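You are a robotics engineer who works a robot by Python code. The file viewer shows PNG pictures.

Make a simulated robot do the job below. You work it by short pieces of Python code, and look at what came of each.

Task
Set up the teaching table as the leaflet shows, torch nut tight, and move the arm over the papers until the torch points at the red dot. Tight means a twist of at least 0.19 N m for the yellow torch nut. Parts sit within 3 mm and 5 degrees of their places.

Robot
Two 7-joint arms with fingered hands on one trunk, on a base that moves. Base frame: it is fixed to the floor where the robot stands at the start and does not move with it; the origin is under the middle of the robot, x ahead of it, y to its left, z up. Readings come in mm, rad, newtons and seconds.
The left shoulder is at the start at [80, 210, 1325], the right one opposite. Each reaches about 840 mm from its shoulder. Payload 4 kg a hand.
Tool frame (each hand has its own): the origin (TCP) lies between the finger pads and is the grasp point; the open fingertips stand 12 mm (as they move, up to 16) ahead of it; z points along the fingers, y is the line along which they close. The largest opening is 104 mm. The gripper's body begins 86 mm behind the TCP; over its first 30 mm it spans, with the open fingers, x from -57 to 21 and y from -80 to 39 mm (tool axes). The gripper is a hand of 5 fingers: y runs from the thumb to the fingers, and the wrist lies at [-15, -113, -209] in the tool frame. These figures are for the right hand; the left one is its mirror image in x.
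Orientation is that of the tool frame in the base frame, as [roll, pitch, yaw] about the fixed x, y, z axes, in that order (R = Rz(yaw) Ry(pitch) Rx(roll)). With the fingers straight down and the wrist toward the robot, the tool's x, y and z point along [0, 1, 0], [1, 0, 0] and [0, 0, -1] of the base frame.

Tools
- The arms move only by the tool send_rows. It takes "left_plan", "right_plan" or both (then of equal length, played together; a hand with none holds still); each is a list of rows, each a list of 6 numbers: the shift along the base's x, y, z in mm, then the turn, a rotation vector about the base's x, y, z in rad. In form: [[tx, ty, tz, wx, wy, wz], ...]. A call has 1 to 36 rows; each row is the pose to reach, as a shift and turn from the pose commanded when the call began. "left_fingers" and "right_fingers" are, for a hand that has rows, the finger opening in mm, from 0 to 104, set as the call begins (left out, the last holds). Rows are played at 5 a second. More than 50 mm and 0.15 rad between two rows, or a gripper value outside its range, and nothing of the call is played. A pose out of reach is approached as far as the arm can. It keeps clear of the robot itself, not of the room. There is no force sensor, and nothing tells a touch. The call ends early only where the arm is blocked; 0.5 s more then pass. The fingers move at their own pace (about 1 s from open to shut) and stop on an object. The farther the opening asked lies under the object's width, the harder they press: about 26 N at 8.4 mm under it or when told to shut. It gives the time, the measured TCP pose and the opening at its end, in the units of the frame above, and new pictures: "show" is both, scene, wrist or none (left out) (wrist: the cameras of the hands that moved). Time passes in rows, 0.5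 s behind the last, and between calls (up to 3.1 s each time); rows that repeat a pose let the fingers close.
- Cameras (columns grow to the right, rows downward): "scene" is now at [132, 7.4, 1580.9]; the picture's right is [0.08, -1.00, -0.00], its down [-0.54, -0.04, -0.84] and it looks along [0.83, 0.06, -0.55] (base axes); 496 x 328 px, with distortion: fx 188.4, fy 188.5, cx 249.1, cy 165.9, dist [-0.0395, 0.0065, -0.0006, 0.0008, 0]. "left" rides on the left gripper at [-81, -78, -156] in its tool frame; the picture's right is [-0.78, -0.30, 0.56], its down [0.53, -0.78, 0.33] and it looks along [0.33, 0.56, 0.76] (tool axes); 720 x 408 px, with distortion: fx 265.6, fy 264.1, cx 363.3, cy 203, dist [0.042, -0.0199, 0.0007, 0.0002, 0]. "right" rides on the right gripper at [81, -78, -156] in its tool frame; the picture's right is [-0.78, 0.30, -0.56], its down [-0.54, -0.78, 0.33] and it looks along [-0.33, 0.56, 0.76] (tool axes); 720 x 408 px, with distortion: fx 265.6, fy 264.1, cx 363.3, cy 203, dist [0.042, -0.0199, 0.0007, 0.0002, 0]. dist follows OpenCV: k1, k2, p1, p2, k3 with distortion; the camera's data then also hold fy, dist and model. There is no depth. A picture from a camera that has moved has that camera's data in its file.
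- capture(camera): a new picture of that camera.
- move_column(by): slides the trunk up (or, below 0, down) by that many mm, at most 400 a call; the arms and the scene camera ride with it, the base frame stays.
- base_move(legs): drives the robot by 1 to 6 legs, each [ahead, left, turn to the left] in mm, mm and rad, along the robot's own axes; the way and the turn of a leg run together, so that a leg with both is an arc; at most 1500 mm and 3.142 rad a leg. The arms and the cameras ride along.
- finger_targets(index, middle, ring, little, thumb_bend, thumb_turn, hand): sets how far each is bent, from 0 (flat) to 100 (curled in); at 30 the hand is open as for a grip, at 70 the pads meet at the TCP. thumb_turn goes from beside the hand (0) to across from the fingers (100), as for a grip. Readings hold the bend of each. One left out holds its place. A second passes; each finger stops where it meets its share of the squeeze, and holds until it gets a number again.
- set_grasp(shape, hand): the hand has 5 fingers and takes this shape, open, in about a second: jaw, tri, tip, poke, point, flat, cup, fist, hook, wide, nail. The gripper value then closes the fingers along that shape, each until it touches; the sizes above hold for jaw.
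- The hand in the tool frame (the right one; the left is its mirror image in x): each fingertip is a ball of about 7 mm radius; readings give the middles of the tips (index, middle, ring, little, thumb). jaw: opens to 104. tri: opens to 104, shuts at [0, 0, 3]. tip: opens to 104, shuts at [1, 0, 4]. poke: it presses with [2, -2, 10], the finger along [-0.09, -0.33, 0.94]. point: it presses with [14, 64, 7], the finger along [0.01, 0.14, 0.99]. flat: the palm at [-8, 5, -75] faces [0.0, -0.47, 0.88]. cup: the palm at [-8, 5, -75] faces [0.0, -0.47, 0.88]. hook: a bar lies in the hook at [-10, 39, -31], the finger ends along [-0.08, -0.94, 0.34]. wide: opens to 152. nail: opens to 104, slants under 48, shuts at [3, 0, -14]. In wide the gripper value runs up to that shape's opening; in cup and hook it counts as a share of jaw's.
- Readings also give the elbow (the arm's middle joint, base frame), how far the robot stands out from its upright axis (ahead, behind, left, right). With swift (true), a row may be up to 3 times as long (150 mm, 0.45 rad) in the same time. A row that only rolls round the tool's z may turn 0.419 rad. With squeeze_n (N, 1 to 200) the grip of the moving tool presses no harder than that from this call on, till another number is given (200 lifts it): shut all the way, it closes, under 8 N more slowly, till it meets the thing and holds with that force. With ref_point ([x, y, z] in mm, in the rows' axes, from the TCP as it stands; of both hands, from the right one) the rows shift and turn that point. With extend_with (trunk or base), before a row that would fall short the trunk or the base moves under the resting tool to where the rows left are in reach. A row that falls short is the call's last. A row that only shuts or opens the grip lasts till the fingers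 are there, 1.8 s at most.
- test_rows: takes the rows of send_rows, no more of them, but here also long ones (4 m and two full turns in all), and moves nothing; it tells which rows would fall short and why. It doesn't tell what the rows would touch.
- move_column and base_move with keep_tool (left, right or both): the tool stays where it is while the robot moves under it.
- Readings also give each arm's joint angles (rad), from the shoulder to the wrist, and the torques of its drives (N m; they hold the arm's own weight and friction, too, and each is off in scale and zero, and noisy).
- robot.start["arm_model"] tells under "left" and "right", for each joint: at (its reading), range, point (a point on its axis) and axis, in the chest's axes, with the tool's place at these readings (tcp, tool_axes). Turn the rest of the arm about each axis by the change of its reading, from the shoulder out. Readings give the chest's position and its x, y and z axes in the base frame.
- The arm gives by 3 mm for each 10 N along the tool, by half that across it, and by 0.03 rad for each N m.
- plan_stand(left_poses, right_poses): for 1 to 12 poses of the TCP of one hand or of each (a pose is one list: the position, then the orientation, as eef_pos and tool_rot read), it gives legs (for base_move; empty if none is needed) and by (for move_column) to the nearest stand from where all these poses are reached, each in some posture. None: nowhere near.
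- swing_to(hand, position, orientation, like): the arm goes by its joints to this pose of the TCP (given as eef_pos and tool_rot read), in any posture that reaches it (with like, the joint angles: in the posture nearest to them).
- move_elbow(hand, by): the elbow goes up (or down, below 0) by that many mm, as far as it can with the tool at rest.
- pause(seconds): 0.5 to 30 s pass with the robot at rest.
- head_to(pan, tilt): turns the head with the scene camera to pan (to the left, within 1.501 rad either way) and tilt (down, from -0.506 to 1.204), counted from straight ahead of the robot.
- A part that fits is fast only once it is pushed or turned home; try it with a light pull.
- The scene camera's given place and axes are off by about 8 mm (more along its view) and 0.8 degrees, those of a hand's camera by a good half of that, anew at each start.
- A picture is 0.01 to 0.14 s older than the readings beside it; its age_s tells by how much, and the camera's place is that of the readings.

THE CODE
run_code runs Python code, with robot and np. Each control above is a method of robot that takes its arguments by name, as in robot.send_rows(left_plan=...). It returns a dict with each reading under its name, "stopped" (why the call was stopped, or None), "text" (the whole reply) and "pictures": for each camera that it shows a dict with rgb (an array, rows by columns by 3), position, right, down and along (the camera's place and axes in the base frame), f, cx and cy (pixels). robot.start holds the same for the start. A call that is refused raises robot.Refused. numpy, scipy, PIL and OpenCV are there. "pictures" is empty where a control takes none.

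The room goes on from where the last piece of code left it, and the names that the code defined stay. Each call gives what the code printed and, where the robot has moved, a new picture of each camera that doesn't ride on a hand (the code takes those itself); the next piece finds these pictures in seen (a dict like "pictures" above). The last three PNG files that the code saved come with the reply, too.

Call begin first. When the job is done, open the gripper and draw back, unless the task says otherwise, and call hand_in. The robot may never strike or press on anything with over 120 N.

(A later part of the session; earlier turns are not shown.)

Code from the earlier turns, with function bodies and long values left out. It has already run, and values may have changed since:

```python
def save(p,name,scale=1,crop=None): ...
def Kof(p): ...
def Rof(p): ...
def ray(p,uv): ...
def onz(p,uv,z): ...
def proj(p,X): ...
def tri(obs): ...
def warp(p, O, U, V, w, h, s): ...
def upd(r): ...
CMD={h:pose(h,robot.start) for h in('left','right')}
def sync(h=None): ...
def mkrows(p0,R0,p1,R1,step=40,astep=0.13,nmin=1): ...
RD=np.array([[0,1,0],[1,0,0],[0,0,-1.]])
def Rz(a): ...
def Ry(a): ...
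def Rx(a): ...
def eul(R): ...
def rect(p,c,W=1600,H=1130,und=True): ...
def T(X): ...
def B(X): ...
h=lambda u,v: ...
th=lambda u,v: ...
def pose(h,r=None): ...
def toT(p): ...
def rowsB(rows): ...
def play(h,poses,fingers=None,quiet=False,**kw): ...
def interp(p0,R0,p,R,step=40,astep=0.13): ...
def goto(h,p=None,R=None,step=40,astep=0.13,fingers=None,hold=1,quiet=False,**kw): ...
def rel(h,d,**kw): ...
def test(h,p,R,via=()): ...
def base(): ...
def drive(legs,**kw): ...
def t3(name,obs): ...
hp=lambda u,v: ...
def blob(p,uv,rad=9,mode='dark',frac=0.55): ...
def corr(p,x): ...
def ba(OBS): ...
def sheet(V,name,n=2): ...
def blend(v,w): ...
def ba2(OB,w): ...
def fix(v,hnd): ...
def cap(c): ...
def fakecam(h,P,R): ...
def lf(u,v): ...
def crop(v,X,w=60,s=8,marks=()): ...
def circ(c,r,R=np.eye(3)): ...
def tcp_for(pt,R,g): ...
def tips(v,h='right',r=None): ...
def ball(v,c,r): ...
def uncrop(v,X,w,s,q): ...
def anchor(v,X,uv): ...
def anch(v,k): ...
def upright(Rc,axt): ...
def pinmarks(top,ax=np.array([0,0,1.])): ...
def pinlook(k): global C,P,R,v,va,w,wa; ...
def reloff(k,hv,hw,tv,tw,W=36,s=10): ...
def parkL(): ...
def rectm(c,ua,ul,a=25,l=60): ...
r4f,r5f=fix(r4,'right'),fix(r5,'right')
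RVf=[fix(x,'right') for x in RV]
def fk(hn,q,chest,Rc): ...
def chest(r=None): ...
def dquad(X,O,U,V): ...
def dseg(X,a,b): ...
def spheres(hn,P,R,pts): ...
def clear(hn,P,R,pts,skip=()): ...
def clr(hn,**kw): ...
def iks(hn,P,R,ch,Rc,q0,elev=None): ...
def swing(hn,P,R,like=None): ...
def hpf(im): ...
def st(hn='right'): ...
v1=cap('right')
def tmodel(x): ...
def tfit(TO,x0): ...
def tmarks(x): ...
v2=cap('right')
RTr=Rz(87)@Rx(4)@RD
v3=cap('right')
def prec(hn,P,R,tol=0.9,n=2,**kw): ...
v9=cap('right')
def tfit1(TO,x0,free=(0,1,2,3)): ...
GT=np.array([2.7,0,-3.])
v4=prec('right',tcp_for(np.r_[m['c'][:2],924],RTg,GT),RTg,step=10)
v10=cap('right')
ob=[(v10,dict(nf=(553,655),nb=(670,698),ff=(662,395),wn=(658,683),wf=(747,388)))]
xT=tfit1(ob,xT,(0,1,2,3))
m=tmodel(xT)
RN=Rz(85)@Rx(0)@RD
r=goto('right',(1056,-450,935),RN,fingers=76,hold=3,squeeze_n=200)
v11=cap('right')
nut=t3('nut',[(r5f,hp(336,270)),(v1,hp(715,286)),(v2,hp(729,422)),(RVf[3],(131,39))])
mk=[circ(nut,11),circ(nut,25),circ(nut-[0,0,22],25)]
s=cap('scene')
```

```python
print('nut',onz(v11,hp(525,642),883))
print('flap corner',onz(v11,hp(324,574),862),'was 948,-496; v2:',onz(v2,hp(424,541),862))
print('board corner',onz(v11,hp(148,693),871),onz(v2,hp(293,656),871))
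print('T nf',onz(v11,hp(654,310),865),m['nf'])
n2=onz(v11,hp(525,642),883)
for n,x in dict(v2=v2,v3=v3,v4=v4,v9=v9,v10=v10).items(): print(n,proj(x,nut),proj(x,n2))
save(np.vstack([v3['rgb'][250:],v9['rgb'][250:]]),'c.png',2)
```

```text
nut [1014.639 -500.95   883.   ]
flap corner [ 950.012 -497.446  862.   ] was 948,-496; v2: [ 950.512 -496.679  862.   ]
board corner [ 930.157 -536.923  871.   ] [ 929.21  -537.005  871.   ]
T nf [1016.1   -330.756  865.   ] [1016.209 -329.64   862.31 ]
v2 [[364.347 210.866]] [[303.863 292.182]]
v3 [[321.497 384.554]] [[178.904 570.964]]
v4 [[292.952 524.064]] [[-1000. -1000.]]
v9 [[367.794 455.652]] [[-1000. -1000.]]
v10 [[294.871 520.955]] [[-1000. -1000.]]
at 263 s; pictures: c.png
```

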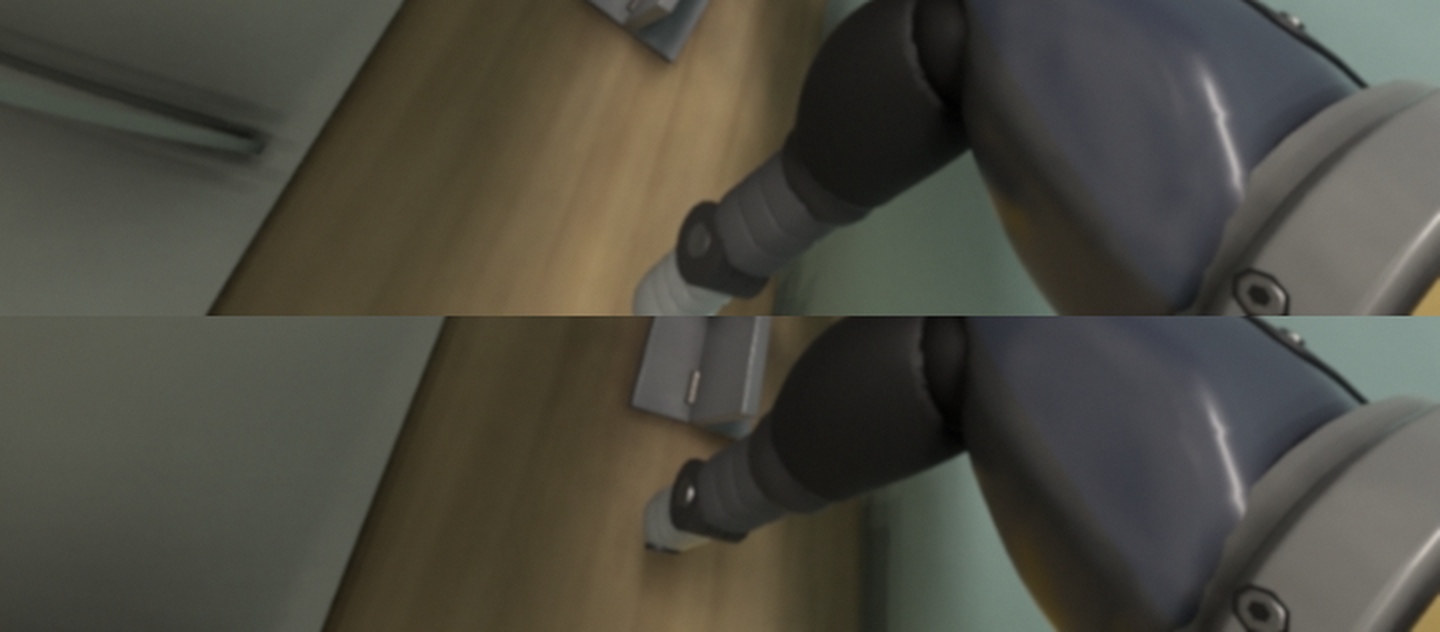

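```python
GN=np.array([0,0.3,3.5])
goto('right',(1050,-500,937),RN,step=15,quiet=True)
v12=prec('right',tcp_for(np.r_[n2[:2],910],RN,GN),RN,step=12); st()
n2=t3('nut',[(v11,hp(525,642)),(v12,blob(v12,proj(v12,n2)[0],14,'dark',.4))])
mk=[circ(n2,11),circ(n2,23.5),circ(n2-[0,0,22],23.5)]
save(np.hstack([crop(x,n2,70,5,mk) for x in(v11,v12)]),'c.png')
```

```text
right at [1011.8 -500.2  915.5] err [-3.9  1.1  2.6] [ 0.003 -0.009 -0.004] w 77.8 t 265.5
  prec err [ 0.1 -0.5 -0.1]
  elbow [ 832. -806. 1271.] [ 1.28  0.99 -1.97  1.17 -1.3   0.66  1.88] trunk 1429.2 {'leaflet': (57, 'cam'), 'strut': (84, 'hand'), 'wall': (51, 'hand'), 'table': (71, 'hand'), 'torch': (377, 'hand'), 'tarm': (196, 'elbow')}
nut [1011.9 -500.4  888.2] [1.61, 1.61]
at 266 s; pictures: scene, c.png
```

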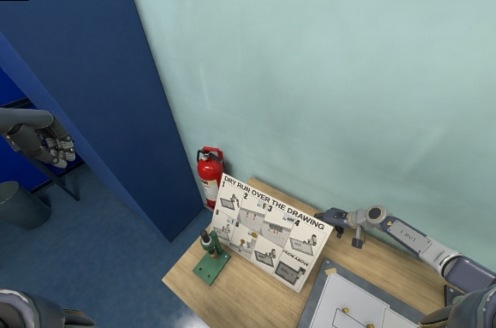

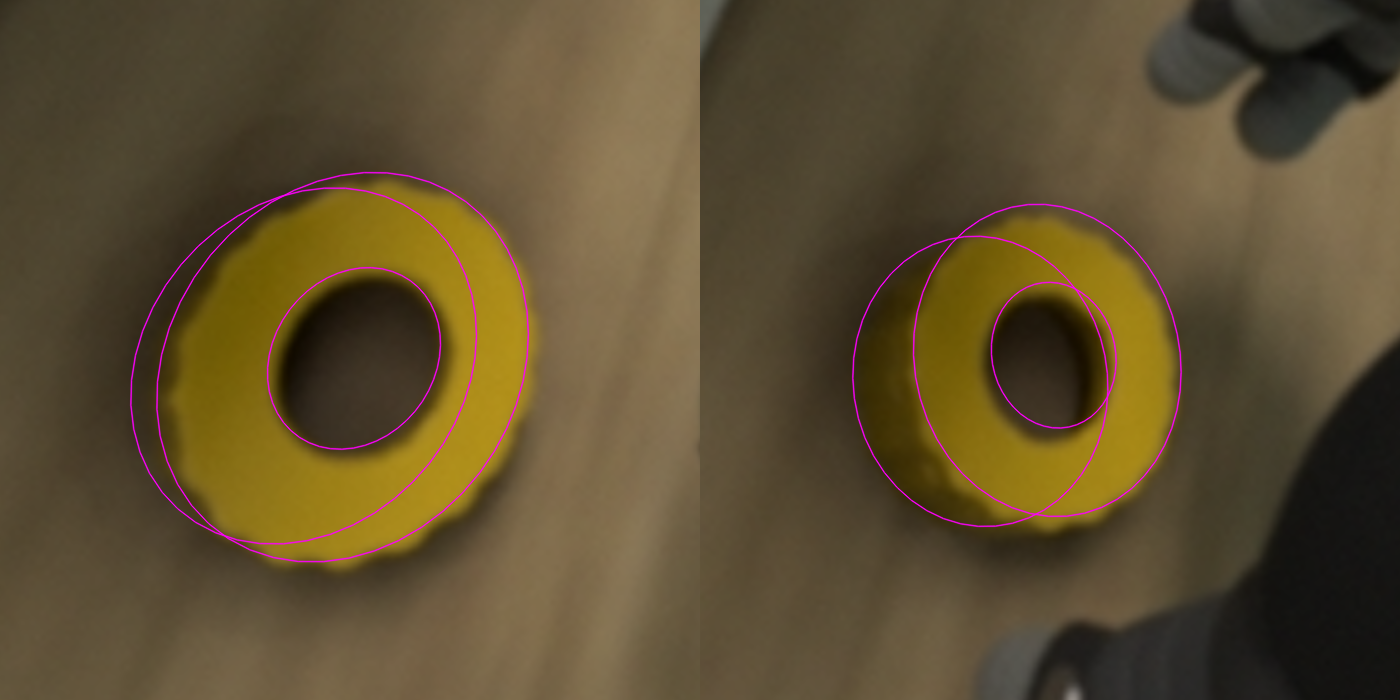

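```python
n3=t3('nut',[(v11,uncrop(v11,n2,70,5,(364,367))),(v12,uncrop(v12,n2,70,5,(346,367)))])
n3=onz(v12,uncrop(v12,n2,70,5,(346,367)),882.5); print(n3)
v13=prec('right',tcp_for(np.r_[n3[:2],872],RN,GN),RN,step=8,fingers=68)
r=goto('right',fingers=0,hold=6,squeeze_n=12); print(r['right_fingertips'])
v14=cap('right'); Pg,Rg=v14['tool']
r=rel('right',(0,0,25),step=5,hold=2); print(r['right_fingertips'])
v15=cap('right')
save(np.hstack([crop(x,x['tool'][0],80,3) for x in(v13,v14,v15)]),'c.png')
```

```text
nut [1014.9 -500.7  881.3] [0.44, 0.44]
[1013.908 -500.889  882.5  ]
right at [1013.5 -498.8  875.1] err [-3.6  2.   1.7] [ 0.003 -0.007 -0.002] w 69.6 t 267.7
  prec err [-1.6 -0.9 -1.6]
right at [1011.8 -501.3  872.9] err [-5.3  0.   0.1] [ 0.003 -0.009 -0.004] w 39.9 t 271.8
[[9.1, 24.0, 4.7], [-8.4, 25.5, 3.8], [-25.3, -5.6, -64.0], [-35.5, -7.4, -69.2], [0.5, -31.1, 3.2]]
right at [1013.5 -499.5  899.4] err [-3.6  1.8  1.6] [ 0.003 -0.007 -0.002] w 39.8 t 273.5
[[9.1, 24.0, 4.7], [-8.4, 25.5, 3.8], [-25.0, -3.6, -66.1], [-36.3, -5.0, -70.0], [0.5, -31.1, 3.2]]
at 273 s; pictures: scene, c.png
```

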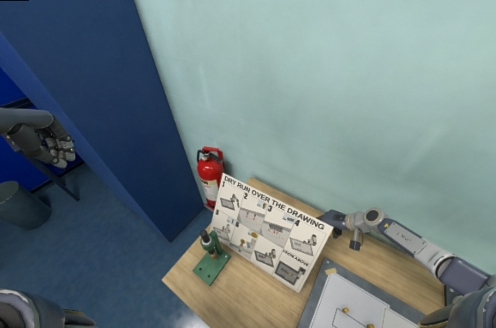

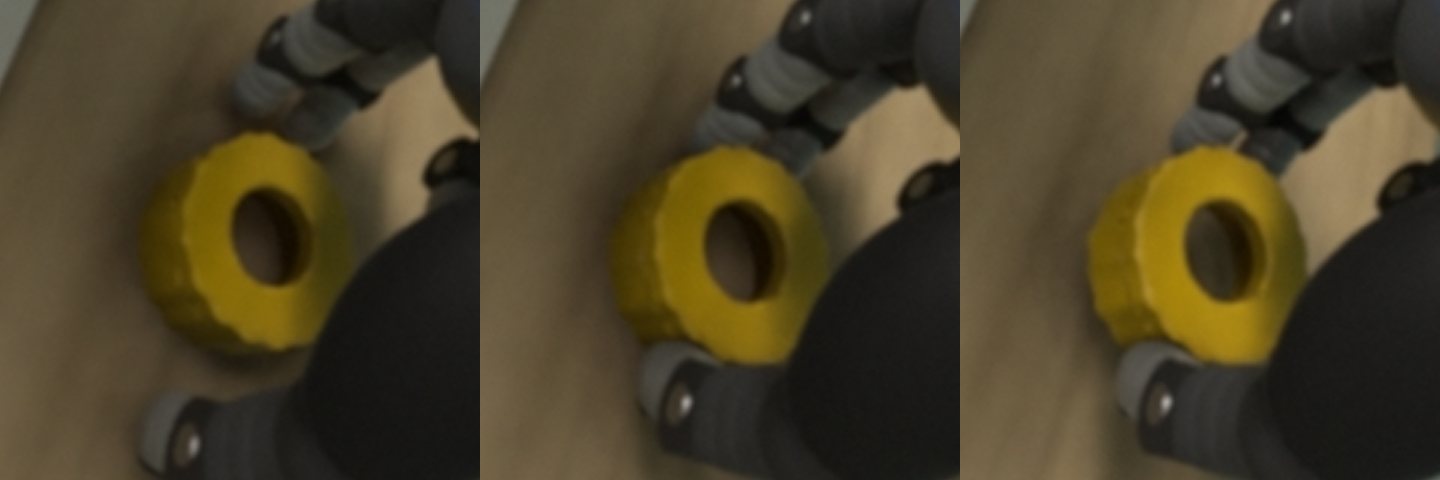

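```python
zc=CMD['right'][0][2]-25
r=goto('right',(1020,-620,zc+40),RN,step=25); st()
RN2=Rz(45)@RD
r=goto('right',(1005,-790,zc+30),RN2,step=25); st()
r=goto('right',(1005,-790,zc+5),RN2,step=8,hold=2)
print(Pg[2],cap('right')['tool'][0][2])
dz=cap('right')['tool'][0][2]-Pg[2]
r=rel('right',(0,0,-dz-0.7),step=2,hold=2)
r=goto('right',fingers=70,hold=4)
r=rel('right',(0,0,60),step=12,hold=2); st()
v16=cap('right'); save(v16,'r.png',2)
```

```text
right at [1015.9 -618.3  915.9] err [-4.1  1.7  3.1] [ 0.003 -0.009 -0.004] w 39.8 t 275.0
  elbow [ 781. -853. 1275.] [ 1.54  1.   -1.94  1.11 -1.2   0.86  1.57] trunk 1428.2 {'leaflet': (162, 'hand'), 'strut': (160, 'hand'), 'wall': (49, 'hand'), 'table': (74, 'hand'), 'torch': (462, 'hand'), 'tarm': (166, 'fore')}
right at [1003.7 -790.7  904.1] err [-1.3 -0.7  1.3] [-0.005 -0.007 -0.001] w 39.8 t 277.0
  elbow [ 717. -899. 1321.] [ 1.87  1.17 -2.26  1.09 -0.67  0.52  1.53] trunk 1428.8 {'leaflet': (266, 'cam'), 'strut': (338, 'hand'), 'wall': (42, 'hand'), 'table': (61, 'hand'), 'torch': (472, 'upper'), 'tarm': (43, 'wrist')}
right at [1003.  -789.3  879.7] err [-2.   0.7  1.9] [-0.004 -0.009 -0.001] w 39.8 t 278.2
873.7025878710217 879.7422312254967
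right at [1002.  -789.1  873.7] err [-3.   0.9  2.7] [-0.005 -0.01  -0.002] w 39.8 t 279.5
right at [1000.8 -789.5  874.2] err [-4.2  0.5  3.2] [-0.005 -0.006 -0.001] w 69.1 t 281.5
right at [1001.  -790.5  930.6] err [-4.  -0.5 -0.4] [-0.005 -0.006 -0.001] w 69.2 t 283.0
  elbow [ 717. -913. 1356.] [ 1.86  1.27 -2.32  1.19 -0.57  0.48  1.53] trunk 1428.9 {'leaflet': (265, 'cam'), 'strut': (338, 'hand'), 'wall': (44, 'hand'), 'table': (87, 'hand'), 'torch': (472, 'upper'), 'tarm': (51, 'wrist')}
at 283 s; pictures: scene, r.png
```

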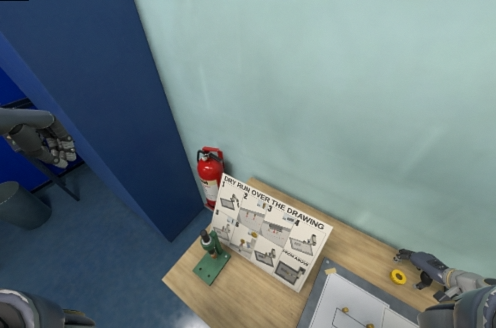

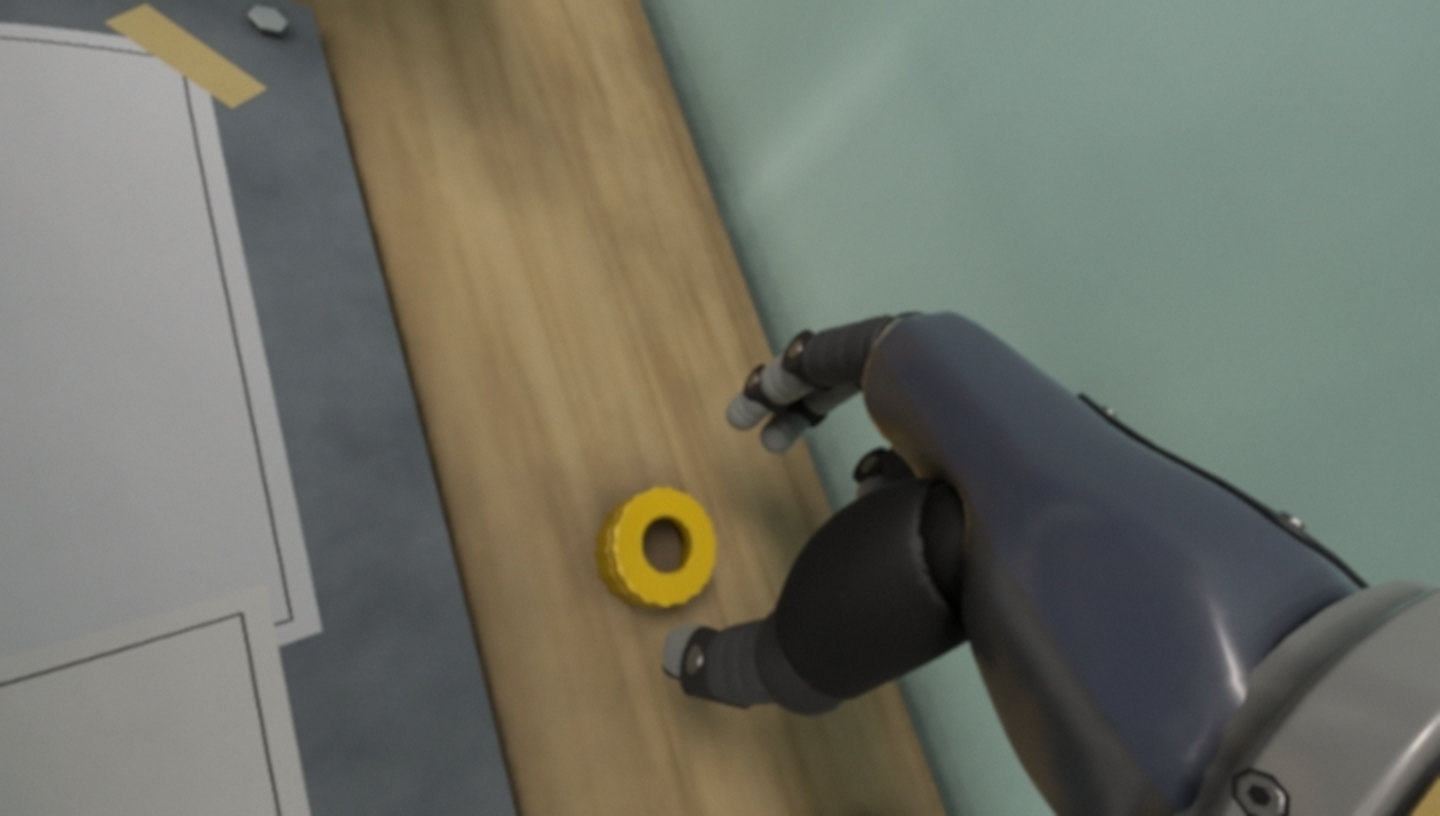

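```python
NUT=onz(v16,hp(664,545),882); print(NUT)
goto('right',(1025,-660,950),Rz(80)@RD,step=25,quiet=True); st()
r=upd(robot.set_grasp(shape='wide',hand='right'))
goto('right',(1045,-560,930),RTr,fingers=142,squeeze_n=200,step=25,quiet=True); st()
for P in[(1047,-480,924),(1047,-420,924),(1047,-370,924),(1047,-320,924)]:
    r=goto('right',P,Rz(85)@Rx(2.5)@RD,hold=1,step=15,quiet=True); st()
    c=clr('right')
    if r['bad'] or c['leaflet'][0]<25: break
v17=cap('right'); save(crop(v17,m['c']+[0,0,20],130,4,tmarks(xT)),'c.png')
```

```text
[ 999.057 -792.988  882.   ]
  elbow [ 810. -870. 1361.] [ 1.52  1.3  -2.26  1.18 -0.64  0.7   1.4 ] trunk 1428.9 {'leaflet': (182, 'hand'), 'strut': (208, 'hand'), 'wall': (40, 'hand'), 'table': (107, 'hand'), 'torch': (472, 'upper'), 'tarm': (145, 'wrist')}
  elbow [ 876. -802. 1339.] [ 1.19  1.23 -2.22  1.   -0.62  0.73  1.48] trunk 1430.0 {'leaflet': (123, 'cam'), 'strut': (137, 'hand'), 'wall': (10, 'wrist'), 'table': (88, 'hand'), 'torch': (436, 'hand'), 'tarm': (221, 'fore')}
  elbow [ 903. -760. 1337.] [ 1.01  1.21 -2.22  1.02 -0.61  0.57  1.63] trunk 1429.1 {'leaflet': (58, 'cam'), 'strut': (115, 'hand'), 'wall': (13, 'wrist'), 'table': (82, 'hand'), 'torch': (391, 'hand'), 'tarm': (252, 'elbow')}
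  elbow [ 921. -717. 1333.] [ 0.85  1.21 -2.22  0.98 -0.6   0.51  1.73] trunk 1429.1 {'leaflet': (36, 'cam'), 'strut': (85, 'cam'), 'wall': (14, 'wrist'), 'table': (82, 'hand'), 'torch': (359, 'hand'), 'tarm': (279, 'elbow')}
  elbow [ 931. -677. 1334.] [ 0.7   1.2  -2.21  0.91 -0.58  0.48  1.81] trunk 1429.1 {'leaflet': (35, 'cam'), 'strut': (57, 'cam'), 'wall': (15, 'wrist'), 'table': (82, 'hand'), 'torch': (327, 'cam'), 'tarm': (308, 'elbow')}
  elbow [ 930. -629. 1327.] [ 0.54  1.19 -2.18  0.79 -0.56  0.48  1.87] trunk 1429.1 {'leaflet': (36, 'cam'), 'strut': (52, 'cam'), 'wall': (15, 'wrist'), 'table': (81, 'hand'), 'torch': (293, 'cam'), 'tarm': (342, 'elbow')}
at 293 s; pictures: scene, c.png
```

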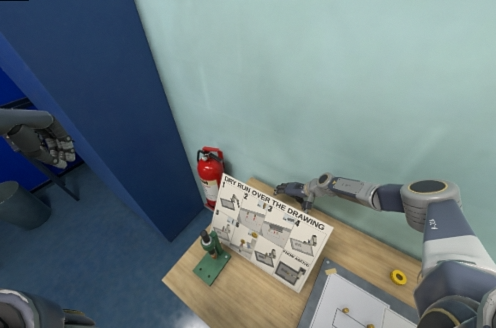

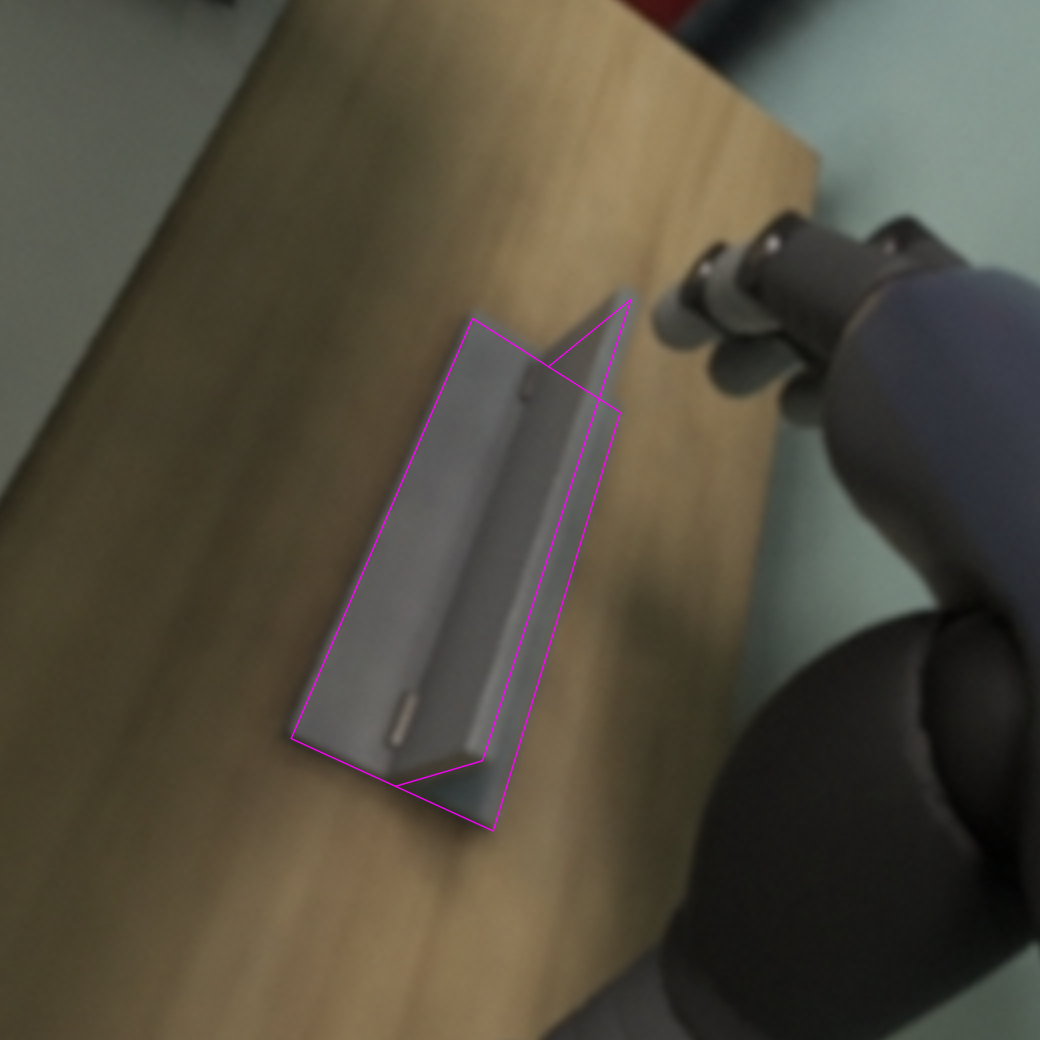

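```python
xT[0]-=0.7; xT[1]+=0.7; m=tmodel(xT)
RTg=Rz(90+np.degrees(xT[3])-2.6)@Rx(1)@RD
v4=prec('right',tcp_for(np.r_[m['c'][:2],924],RTg,GT),RTg,step=10); st()
v5=prec('right',tcp_for(np.r_[m['c'][:2],883],RTg,GT),RTg,step=8); st()
tp=tips(v5); print(np.array([((t-m['c'])@m['f'],(t-m['c'])@m['u'],t[2]) for t in tp]))
c0=crop(v5,m['c']+[0,0,20],130,3,tmarks(xT)+[ball(v5,tp[i],7) for i in(0,1,4)])
r=goto('right',fingers=124,hold=3,squeeze_n=6); print(r['right_fingertips'])
r=goto('right',fingers=114,hold=5,squeeze_n=6); print(r['right_fingertips'])
v6=cap('right'); tp=tips(v6); print(np.array([((t-m['c'])@m['f'],(t-m['c'])@m['u'],t[2]) for t in tp]))
save(np.hstack([c0,crop(v6,m['c']+[0,0,20],130,3,tmarks(xT)+[ball(v6,tp[i],7) for i in(0,1,4)])]),'c.png')
```

```text
right at [1044.8 -270.5  921.7] err [-4.5  0.8  1.5] [ 0.002 -0.001  0.005] w 142.0 t 294.5
  prec err [-0.3  0.4  0.5]
  elbow [ 925. -584. 1320.] [ 0.36  1.16 -2.15  0.64 -0.54  0.48  1.92] trunk 1429.4 {'leaflet': (37, 'cam'), 'strut': (49, 'cam'), 'wall': (19, 'wrist'), 'table': (78, 'hand'), 'torch': (262, 'cam'), 'tarm': (381, 'elbow')}
right at [1044.8 -272.6  880.3] err [-4.5 -1.   1.8] [-0.002 -0.002  0.003] w 142.0 t 297.0
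  prec err [-1.1  1.7  0.1]
  elbow [ 900. -560. 1283.] [ 0.26  1.03 -2.04  0.39 -0.5   0.55  1.77] trunk 1429.3 {'leaflet': (42, 'fore'), 'strut': (37, 'cam'), 'wall': (19, 'wrist'), 'table': (37, 'hand'), 'torch': (260, 'cam'), 'tarm': (386, 'elbow')}
[[ -1.365  79.019 890.083]
 [ 15.231  79.017 888.728]
 [ 32.124  79.416 892.568]
 [ 48.702  73.86  911.925]
 [ -1.51  -76.413 890.16 ]]
right at [1044.5 -266.5  880.4] err [-4.2  1.6  1.5] [ 0.004 -0.002  0.001] w 129.7 t 300.3
[[6.3, 72.5, -6.2], [-11.1, 69.8, -3.6], [-26.9, 65.8, -4.2], [-42.9, 63.1, -23.9], [-0.1, -73.6, -6.0]]
right at [1044.4 -266.2  880.6] err [-4.3  1.8  1.7] [ 0.004 -0.002  0.001] w 130.3 t 301.7
[[5.9, 70.8, -5.8], [-11.1, 69.8, -3.6], [-26.9, 65.8, -4.2], [-42.9, 63.1, -23.9], [-0.1, -73.6, -6.0]]
[[ -1.818  74.626 887.033]
 [ 15.082  72.894 884.539]
 [ 30.699  68.203 884.852]
 [ 46.894  64.702 904.264]
 [ -2.155 -69.897 886.474]]
at 302 s; pictures: scene, c.png
```

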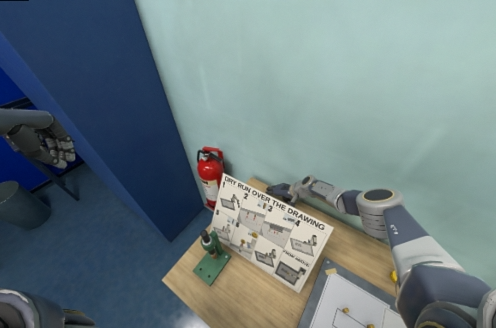

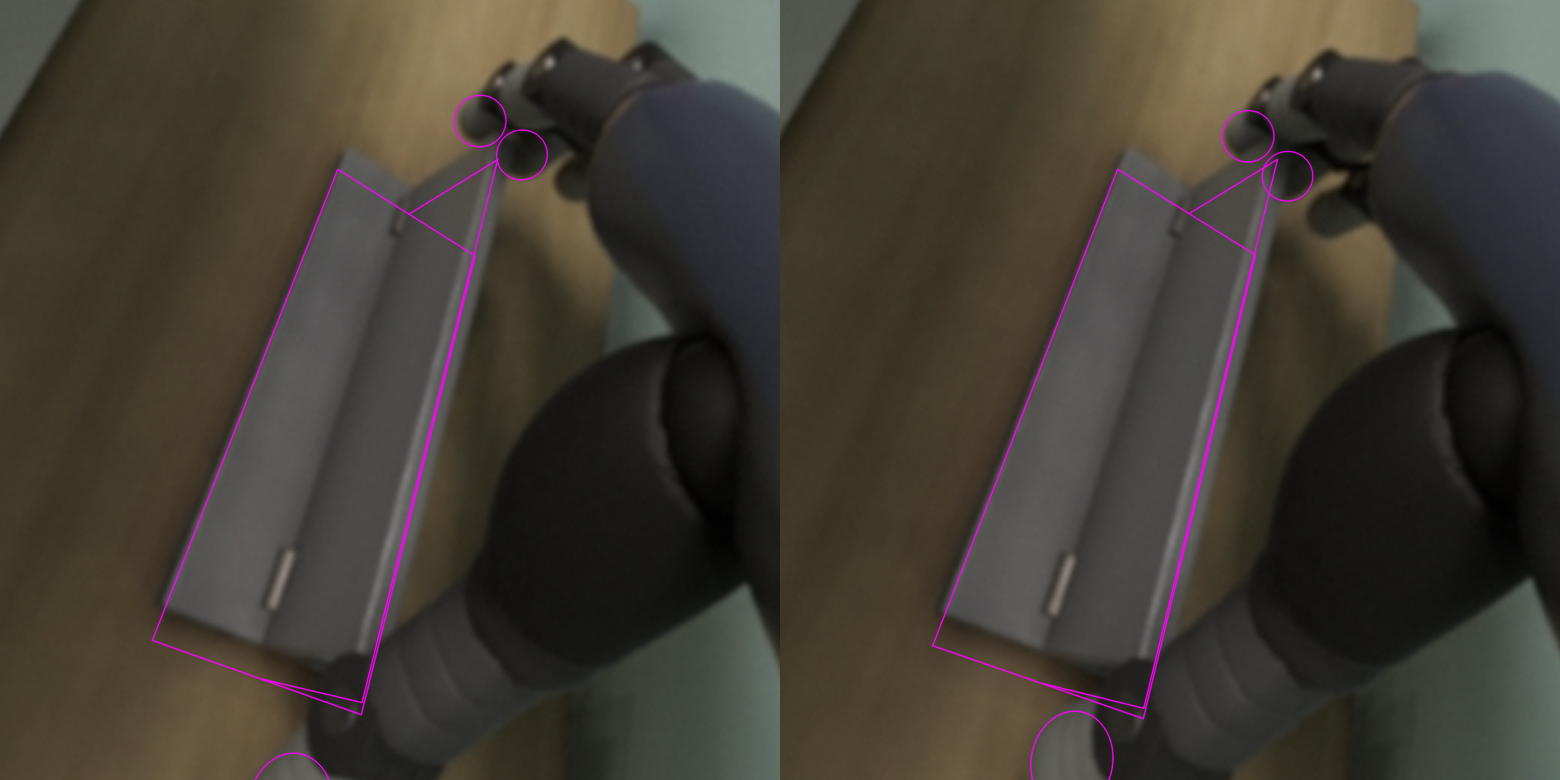

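```python
r=rel('right',(-2,-80,0),step=6,hold=1); st(); print(r['right_fingertips'])
v7=cap('right'); save(np.hstack([crop(x,x['tool'][0],130,3) for x in(v6,v7)]),'c.png')
```

```text
right at [1043.2 -346.5  881.1] err [-3.6  1.6  2.2] [ 0.002 -0.002  0.001] w 130.0 t 305.0
  elbow [ 917. -641. 1296.] [ 0.58  1.07 -2.14  0.7  -0.56  0.47  1.73] trunk 1429.5 {'leaflet': (53, 'cam'), 'strut': (35, 'cam'), 'wall': (22, 'wrist'), 'table': (39, 'hand'), 'torch': (306, 'cam'), 'tarm': (319, 'elbow')}
[[6.4, 69.6, -5.3], [-11.1, 69.8, -3.6], [-26.9, 65.8, -4.2], [-42.9, 63.1, -23.9], [-0.1, -73.6, -6.0]]
at 305 s; pictures: scene, c.png
```

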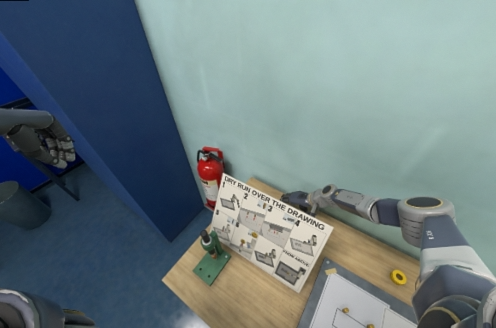

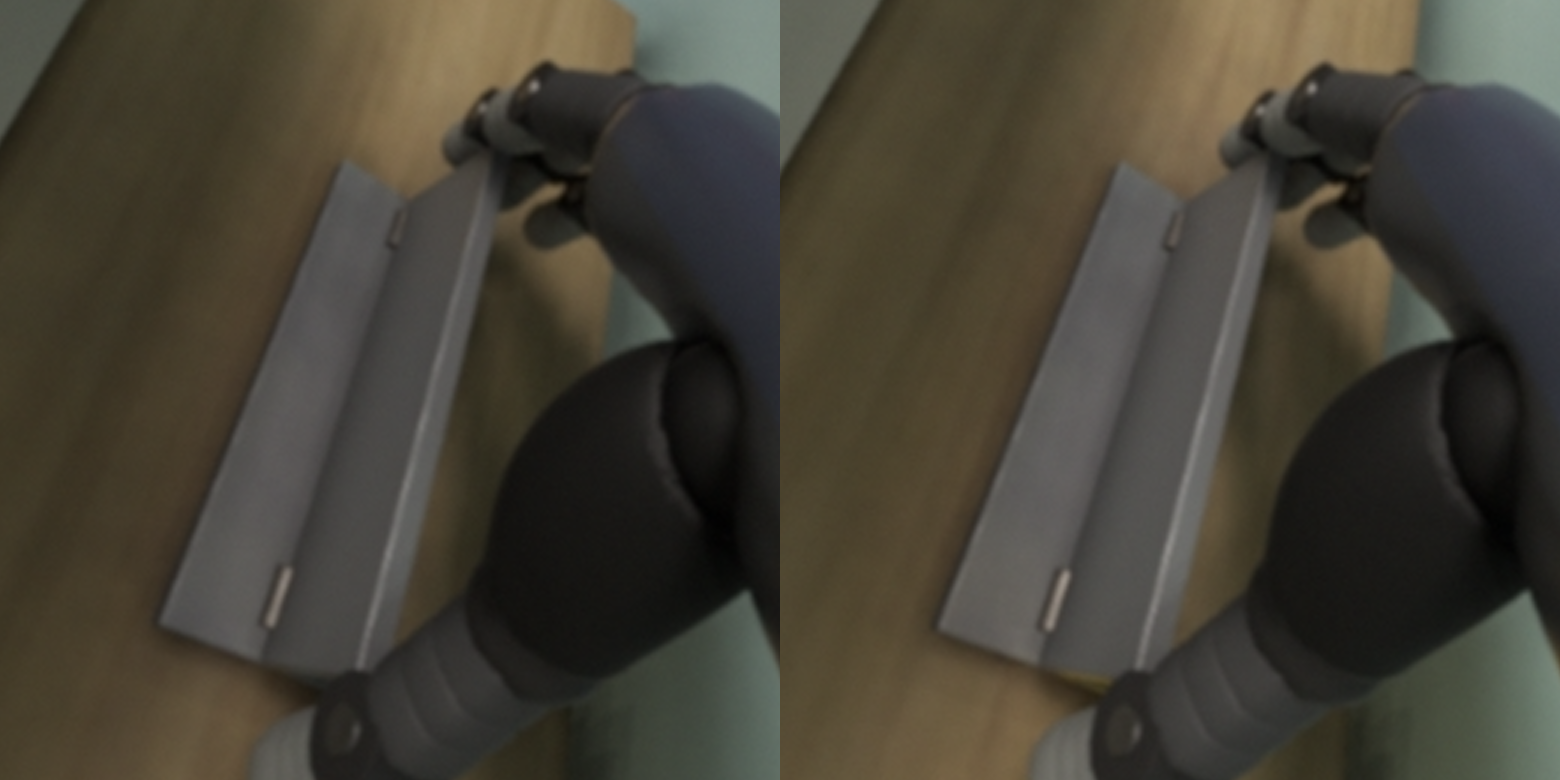

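```python
for d in[(-1,-100,0),(-3,-100,0),(-22,-95,0)]:
    r=rel('right',d,step=8,hold=1); st(); print(r['right_fingertips'])
v7=cap('right')
r=goto('right',fingers=148,hold=4,quiet=True)
rel('right',(0,0,60),step=10,hold=2)
v18=cap('right'); save(v18,'r.png',2)
```

```text
right at [1040.8 -445.3  881.5] err [-4.9  2.7  2.6] [ 0.001 -0.001  0.004] w 130.4 t 307.9
  elbow [ 903. -721. 1301.] [ 0.88  1.08 -2.2   0.87 -0.6   0.52  1.58] trunk 1429.8 {'leaflet': (55, 'cam'), 'strut': (92, 'cam'), 'wall': (23, 'wrist'), 'table': (39, 'hand'), 'torch': (367, 'hand'), 'tarm': (257, 'elbow')}
[[6.4, 69.6, -5.3], [-11.1, 69.8, -3.6], [-26.9, 65.8, -4.2], [-42.9, 63.1, -23.9], [0.1, -73.4, -7.2]]
right at [1038.3 -544.4  881.8] err [-4.4  3.7  2.9] [0.001 0.    0.004] w 130.4 t 310.8
  elbow [ 872. -784. 1300.] [ 1.14  1.09 -2.22  0.9  -0.61  0.64  1.41] trunk 1428.6 {'leaflet': (115, 'cam'), 'strut': (115, 'hand'), 'wall': (27, 'wrist'), 'table': (37, 'hand'), 'torch': (424, 'hand'), 'tarm': (216, 'fore')}
[[6.1, 70.9, -5.1], [-11.1, 69.8, -3.6], [-26.9, 65.8, -4.2], [-42.9, 63.1, -23.9], [0.1, -73.4, -7.2]]
right at [1017.4 -642.6  882. ] err [-3.3  0.4  3.1] [ 0.001 -0.003  0.001] w 130.7 t 313.7
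  elbow [ 826. -833. 1305.] [ 1.4   1.1  -2.24  0.92 -0.65  0.77  1.25] trunk 1428.4 {'leaflet': (191, 'hand'), 'strut': (176, 'hand'), 'wall': (49, 'wrist'), 'table': (38, 'hand'), 'torch': (471, 'upper'), 'tarm': (149, 'fore')}
[[6.2, 69.4, -5.3], [-11.1, 69.8, -3.6], [-26.9, 65.8, -4.2], [-42.9, 63.1, -23.9], [0.1, -73.4, -7.2]]
right at [1017.5 -643.7  940.3] err [-3.2 -0.7  1.4] [ 0.001 -0.003  0.001] w 148.8 t 317.4
at 317 s; pictures: scene, r.png
```

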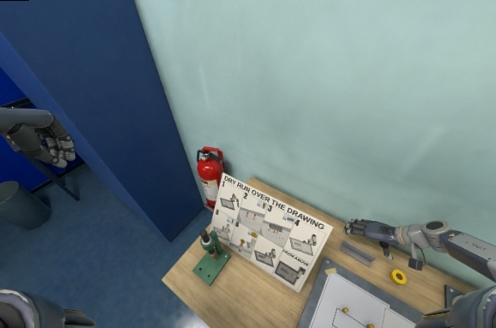

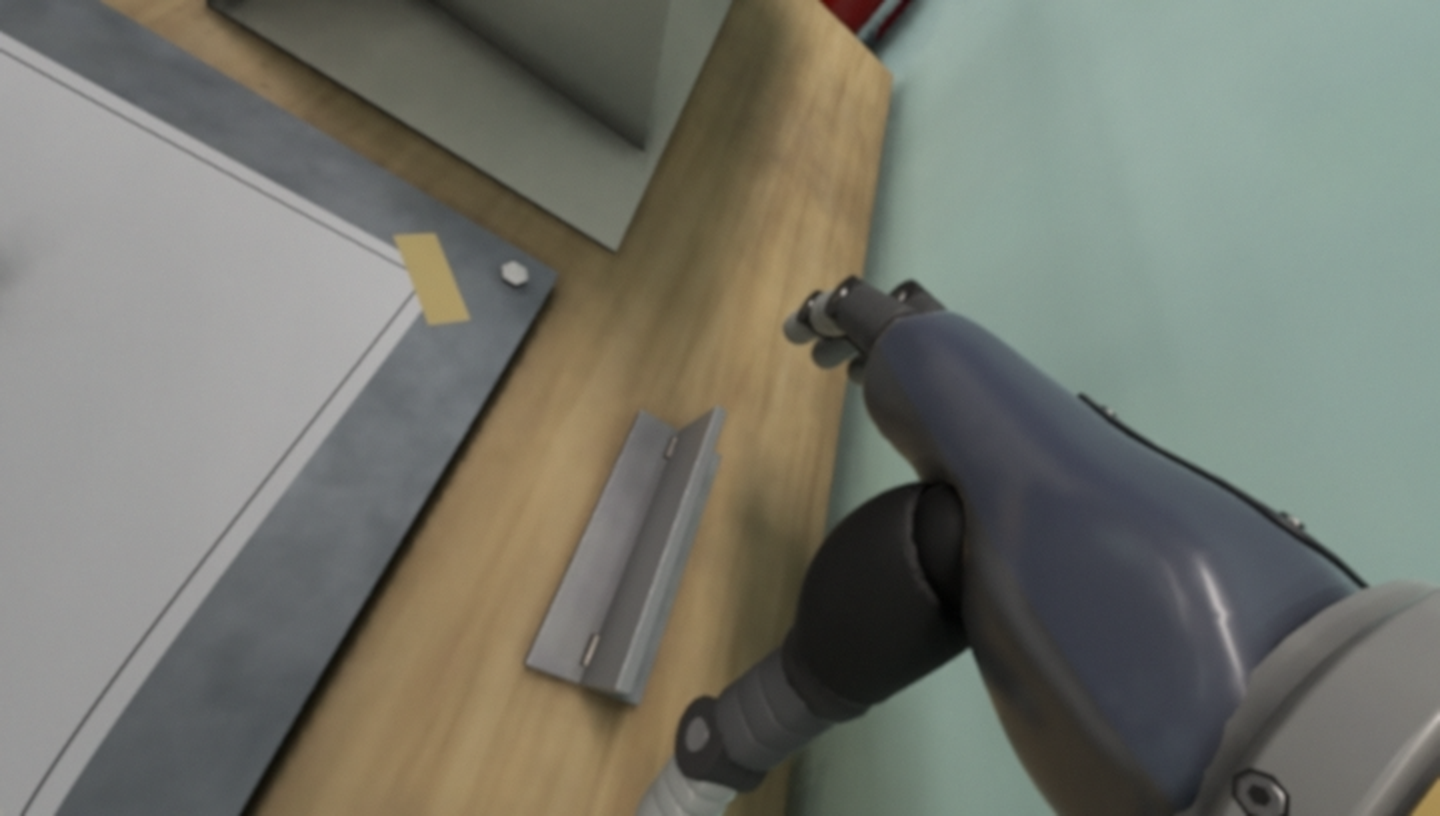

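```python
ob=[(v18,dict(nf=(527,663),nb=(636,704),ff=(641,411),wn=(622,693),wf=(719,407)))]
xT=tfit1(ob,[1016,-641,864,-.05,120,49.9,39.2],(0,1,2,3)); m=tmodel(xT)
r=upd(robot.set_grasp(shape='jaw',hand='right'))
goto('right',(980,-650,1100),Rz(70)@RD,quiet=True,fingers=50); st()
goto('right',(930,-620,1300),Rz(45)@RD,quiet=True); st()
def stand(A,L,H,**kw):
    (ba_,bl),hd,_=base(); d=Rz(-hd)@np.array([A-ba_,L-bl,0]); legs=[]
    if np.linalg.norm(d)>5: legs.append([float(d[0]),float(d[1]),0])
    if abs(H-hd)>.7: legs.append([0,0,float(np.radians(H-hd))])
    return drive(legs,**kw)
stand(330,-470,0); st(); st('left')
```

```text
[1015.388 -641.601  863.623   -0.056  120.      49.9     39.2  ] -3.2143939523346496 [-1.1  0.3  0.9  0.1 -0.7 -0.2  0.2 -0.9  0.7  0.9]
  elbow [ 764. -895. 1508.] [ 1.69  1.79 -2.26  1.77 -0.56  0.5   1.74] trunk 1428.7 {'leaflet': (109, 'hand'), 'strut': (202, 'hand'), 'wall': (80, 'hand'), 'table': (257, 'hand'), 'torch': (470, 'upper'), 'tarm': (239, 'wrist')}
time: 322.0
left_eef_pos: [539.3, 198.8, 1410.0]
left_tool_rot: [-3.138, -0.001, 2.445]
left_grip_width: 4.6
left_shape: jaw
left_bend: [69.0, 69.0, 68.0, 68.0, 68.0, 100.0]
left_fingertips: [[-5.9, 8.5, 4.3], [10.6, 8.8, 4.4], [27.1, 9.9, 0.3], [43.0, 12.4, -12.7], [0.3, -9.9, 2.5]]
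left_joint angles: [1.635, 1.703, -0.883, 1.841, 1.723, -1.567, 0.298]
left_joint torques: [0.12, 10.3, 3.96, -2.18, -0.29, 0.89, 0.05]
left_elbow: [226.1, 12.1, 1454.6]
right_eef_pos: [1108.3, -338.9, 1144.1]
right_tool_rot: [-3.137, 0.004, 2.99]
right_grip_width: 50.1
right_shape: jaw
right_bend: [50.0, 51.0, 51.0, 51.0, 51.0, 100.0]
right_fingertips: [[6.1, 31.0, 4.4], [-11.4, 31.7, 4.1], [-28.1, 33.0, -0.1],
  elbow [ 721. -911. 1501.] [ 1.85  1.79 -2.04  1.91 -0.9   0.57  2.16] trunk 1426.1 {'leaflet': (117, 'hand'), 'strut': (214, 'hand'), 'wall': (87, 'hand'), 'table': (299, 'hand'), 'torch': (470, 'upper'), 'tarm': (277, 'wrist')}
base (array([ 331.8, -474.5]), np.float64(-0.23), 1427.4)
  elbow [ 314. -960. 1500.] [ 1.85  1.79 -2.04  1.91 -0.9   0.57  2.16] trunk 1427.4 {'leaflet': (379, 'hand'), 'strut': (451, 'hand'), 'wall': (381, 'hand'), 'table': (301, 'hand'), 'torch': (575, 'upper'), 'tarm': (181, 'hand')}
  elbow [ 379.   33. 1455.] [ 1.64  1.7  -0.88  1.84  1.72 -1.57  0.3 ] trunk 1427.4 {'leaflet': (342, 'hand'), 'strut': (382, 'hand'), 'wall': (339, 'hand'), 'table': (567, 'hand'), 'torch': (332, 'hand'), 'tarm': (805, 'upper')}
at 325 s; pictures: scene
```

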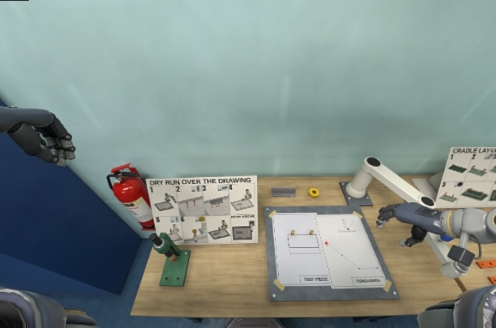

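```python
class Halt(Exception): pass
_play=play
def play(h,poses,fingers=None,quiet=False,allow=False,**kw):
    import io,contextlib
    buf=io.StringIO()
    with contextlib.redirect_stdout(buf): r=_play(h,poses,fingers,quiet,**kw)
    if r['bad']:
        print('SHORT/STOP:',r['stopped'],[l for l in r['text'].split('\n') if 'short' in l or 'block' in l],pose(h)[0],r[h+'_joint angles'])
        if not allow: raise Halt()
    else: print(buf.getvalue(),end='')
    return r
print(CMD['right'][0]); print(test('right',(760,-700,1200),CMD['right'][1]))
goto('right',(760,-700,1200)); st()
swing('right',(780,-690,1250),RD,[0.7,1.6,-0.7,1.7,1.2,-1.8,0.7]); st()
r=upd(robot.move_column(by=-90)); sync(); st(); st('left')
```

```text
[ 665.647 -870.791 1144.6  ]
right hand would fall short: row 1 (row 1: the arm would meet the robot's body; short by 11.0 mm and 0.0 rad; another posture of the arm reaches the last pose; with extend_with the robot looks for a place from which the rows are in reach)
right 
SHORT/STOP: None ["right hand out of reach, approached as far as the arm can: row 3 (row 3: the arm would meet the robot's body; short by 34.0 mm and 0.0 rad)"] [ 698.33  -812.205 1161.3  ] [1.703, 1.817, -1.99, 2.023, -1.155, 0.489, 2.588]
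Traceback (most recent call last):
  File "code75", line 14, in <module>
    goto('right',(760,-700,1200)); st()
    ~~~~^^^^^^^^^^^^^^^^^^^^^^^^^
  File "code8", line 31, in goto
    r=play(h,ps_[:36],fingers,quiet or len(ps_)>36,**kw); ps_=ps_[36:]
  File "code75", line 10, in play
    if not allow: raise Halt()
                  ^^^^^^^^^^^^
Halt
at 326 s; pictures: scene
```

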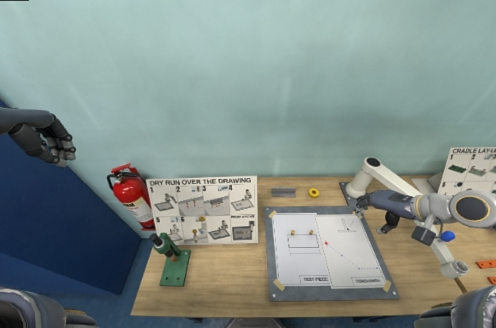

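```python
r=upd(robot.move_column(by=35)); sync()
stand(330,-390,0); st()
swing('right',(780,-640,1300),RD,[0.7,1.6,-0.7,1.7,1.2,-1.8,0.7]); st()
stand(335,-480,0)
r=upd(robot.move_column(by=-130)); sync(); st(); st('left'); print(CMD['right'][0])
```

```text
base (array([ 329. , -385.9]), np.float64(-0.17), 1461.2)
  elbow [ 351. -881. 1542.] [ 1.71  1.81 -1.97  2.02 -1.16  0.51  2.59] trunk 1461.2 {'leaflet': (264, 'hand'), 'strut': (332, 'hand'), 'wall': (352, 'hand'), 'table': (354, 'hand'), 'torch': (490, 'hand'), 'tarm': (320, 'hand')}
right [ 778.919 -640.717 1299.7  ] [1.114, 1.199, -1.094, 2.089, 0.976, -1.679, 0.679] [ 513.451 -856.838 1342.2  ]
  elbow [ 513. -857. 1342.] [ 1.11  1.2  -1.09  2.09  0.98 -1.68  0.68] trunk 1461.0 {'leaflet': (255, 'hand'), 'strut': (334, 'hand'), 'wall': (278, 'hand'), 'table': (402, 'elbow'), 'torch': (471, 'cam'), 'tarm': (256, 'elbow')}
base (array([ 333.4, -479.8]), np.float64(-0.11), 1460.4)
  elbow [ 517. -945. 1213.] [ 1.12  1.19 -1.1   2.09  0.97 -1.68  0.68] trunk 1332.1 {'leaflet': (241, 'hand'), 'strut': (328, 'hand'), 'wall': (273, 'hand'), 'table': (272, 'elbow'), 'torch': (473, 'cam'), 'tarm': (100, 'elbow')}
  elbow [ 379.   27. 1361.] [ 1.64  1.7  -0.88  1.84  1.72 -1.57  0.3 ] trunk 1332.1 {'leaflet': (253, 'hand'), 'strut': (289, 'hand'), 'wall': (336, 'hand'), 'table': (471, 'hand'), 'torch': (242, 'hand'), 'tarm': (764, 'upper')}
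[ 785.848 -732.254 1169.9  ]
at 337 s; pictures: scene
```

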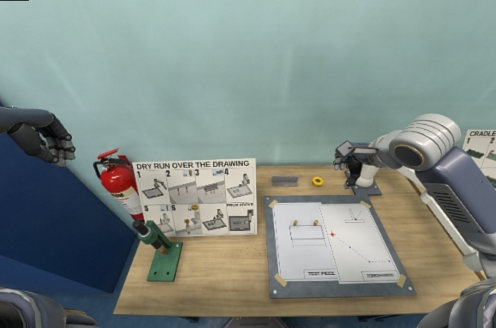

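```python
r=upd(robot.set_grasp(shape='tri',hand='right'))
RG=Rz(np.degrees(xT[3]))@RD; G3=np.array([0,0,3.5])
goto('right',(900,-680,1050),RG,fingers=40,squeeze_n=200,quiet=True); st()
v19=prec('right',tcp_for(np.r_[m['c'][:2],935],RG,G3),RG,step=25); st()
save(v19,'r.png',2); save(crop(v19,m['c']+[0,0,20],110,4,tmarks(xT)),'c.png')
```

```text
elbow [ 576. -893. 1178.] [ 0.82  1.05 -1.34  1.66  0.61 -1.34  0.76] trunk 1330.0 {'leaflet': (129, 'cam'), 'strut': (204, 'cam'), 'wall': (158, 'hand'), 'table': (207, 'hand'), 'torch': (400, 'cam'), 'tarm': (112, 'elbow')}
right at [1014.3 -639.2  937.3] err [-1.   0.2 -0.6] [-0.    -0.001  0.003] w 41.2 t 342.1
  prec err [-0.2 -0.2 -1. ]
  elbow [ 640. -806. 1173.] [ 0.39  1.03 -1.29  0.92  0.58 -0.92  0.7 ] trunk 1330.1 {'leaflet': (43, 'cam'), 'strut': (126, 'cam'), 'wall': (42, 'hand'), 'table': (95, 'hand'), 'torch': (400, 'cam'), 'tarm': (189, 'elbow')}
at 343 s; pictures: scene, r.png, c.png
```

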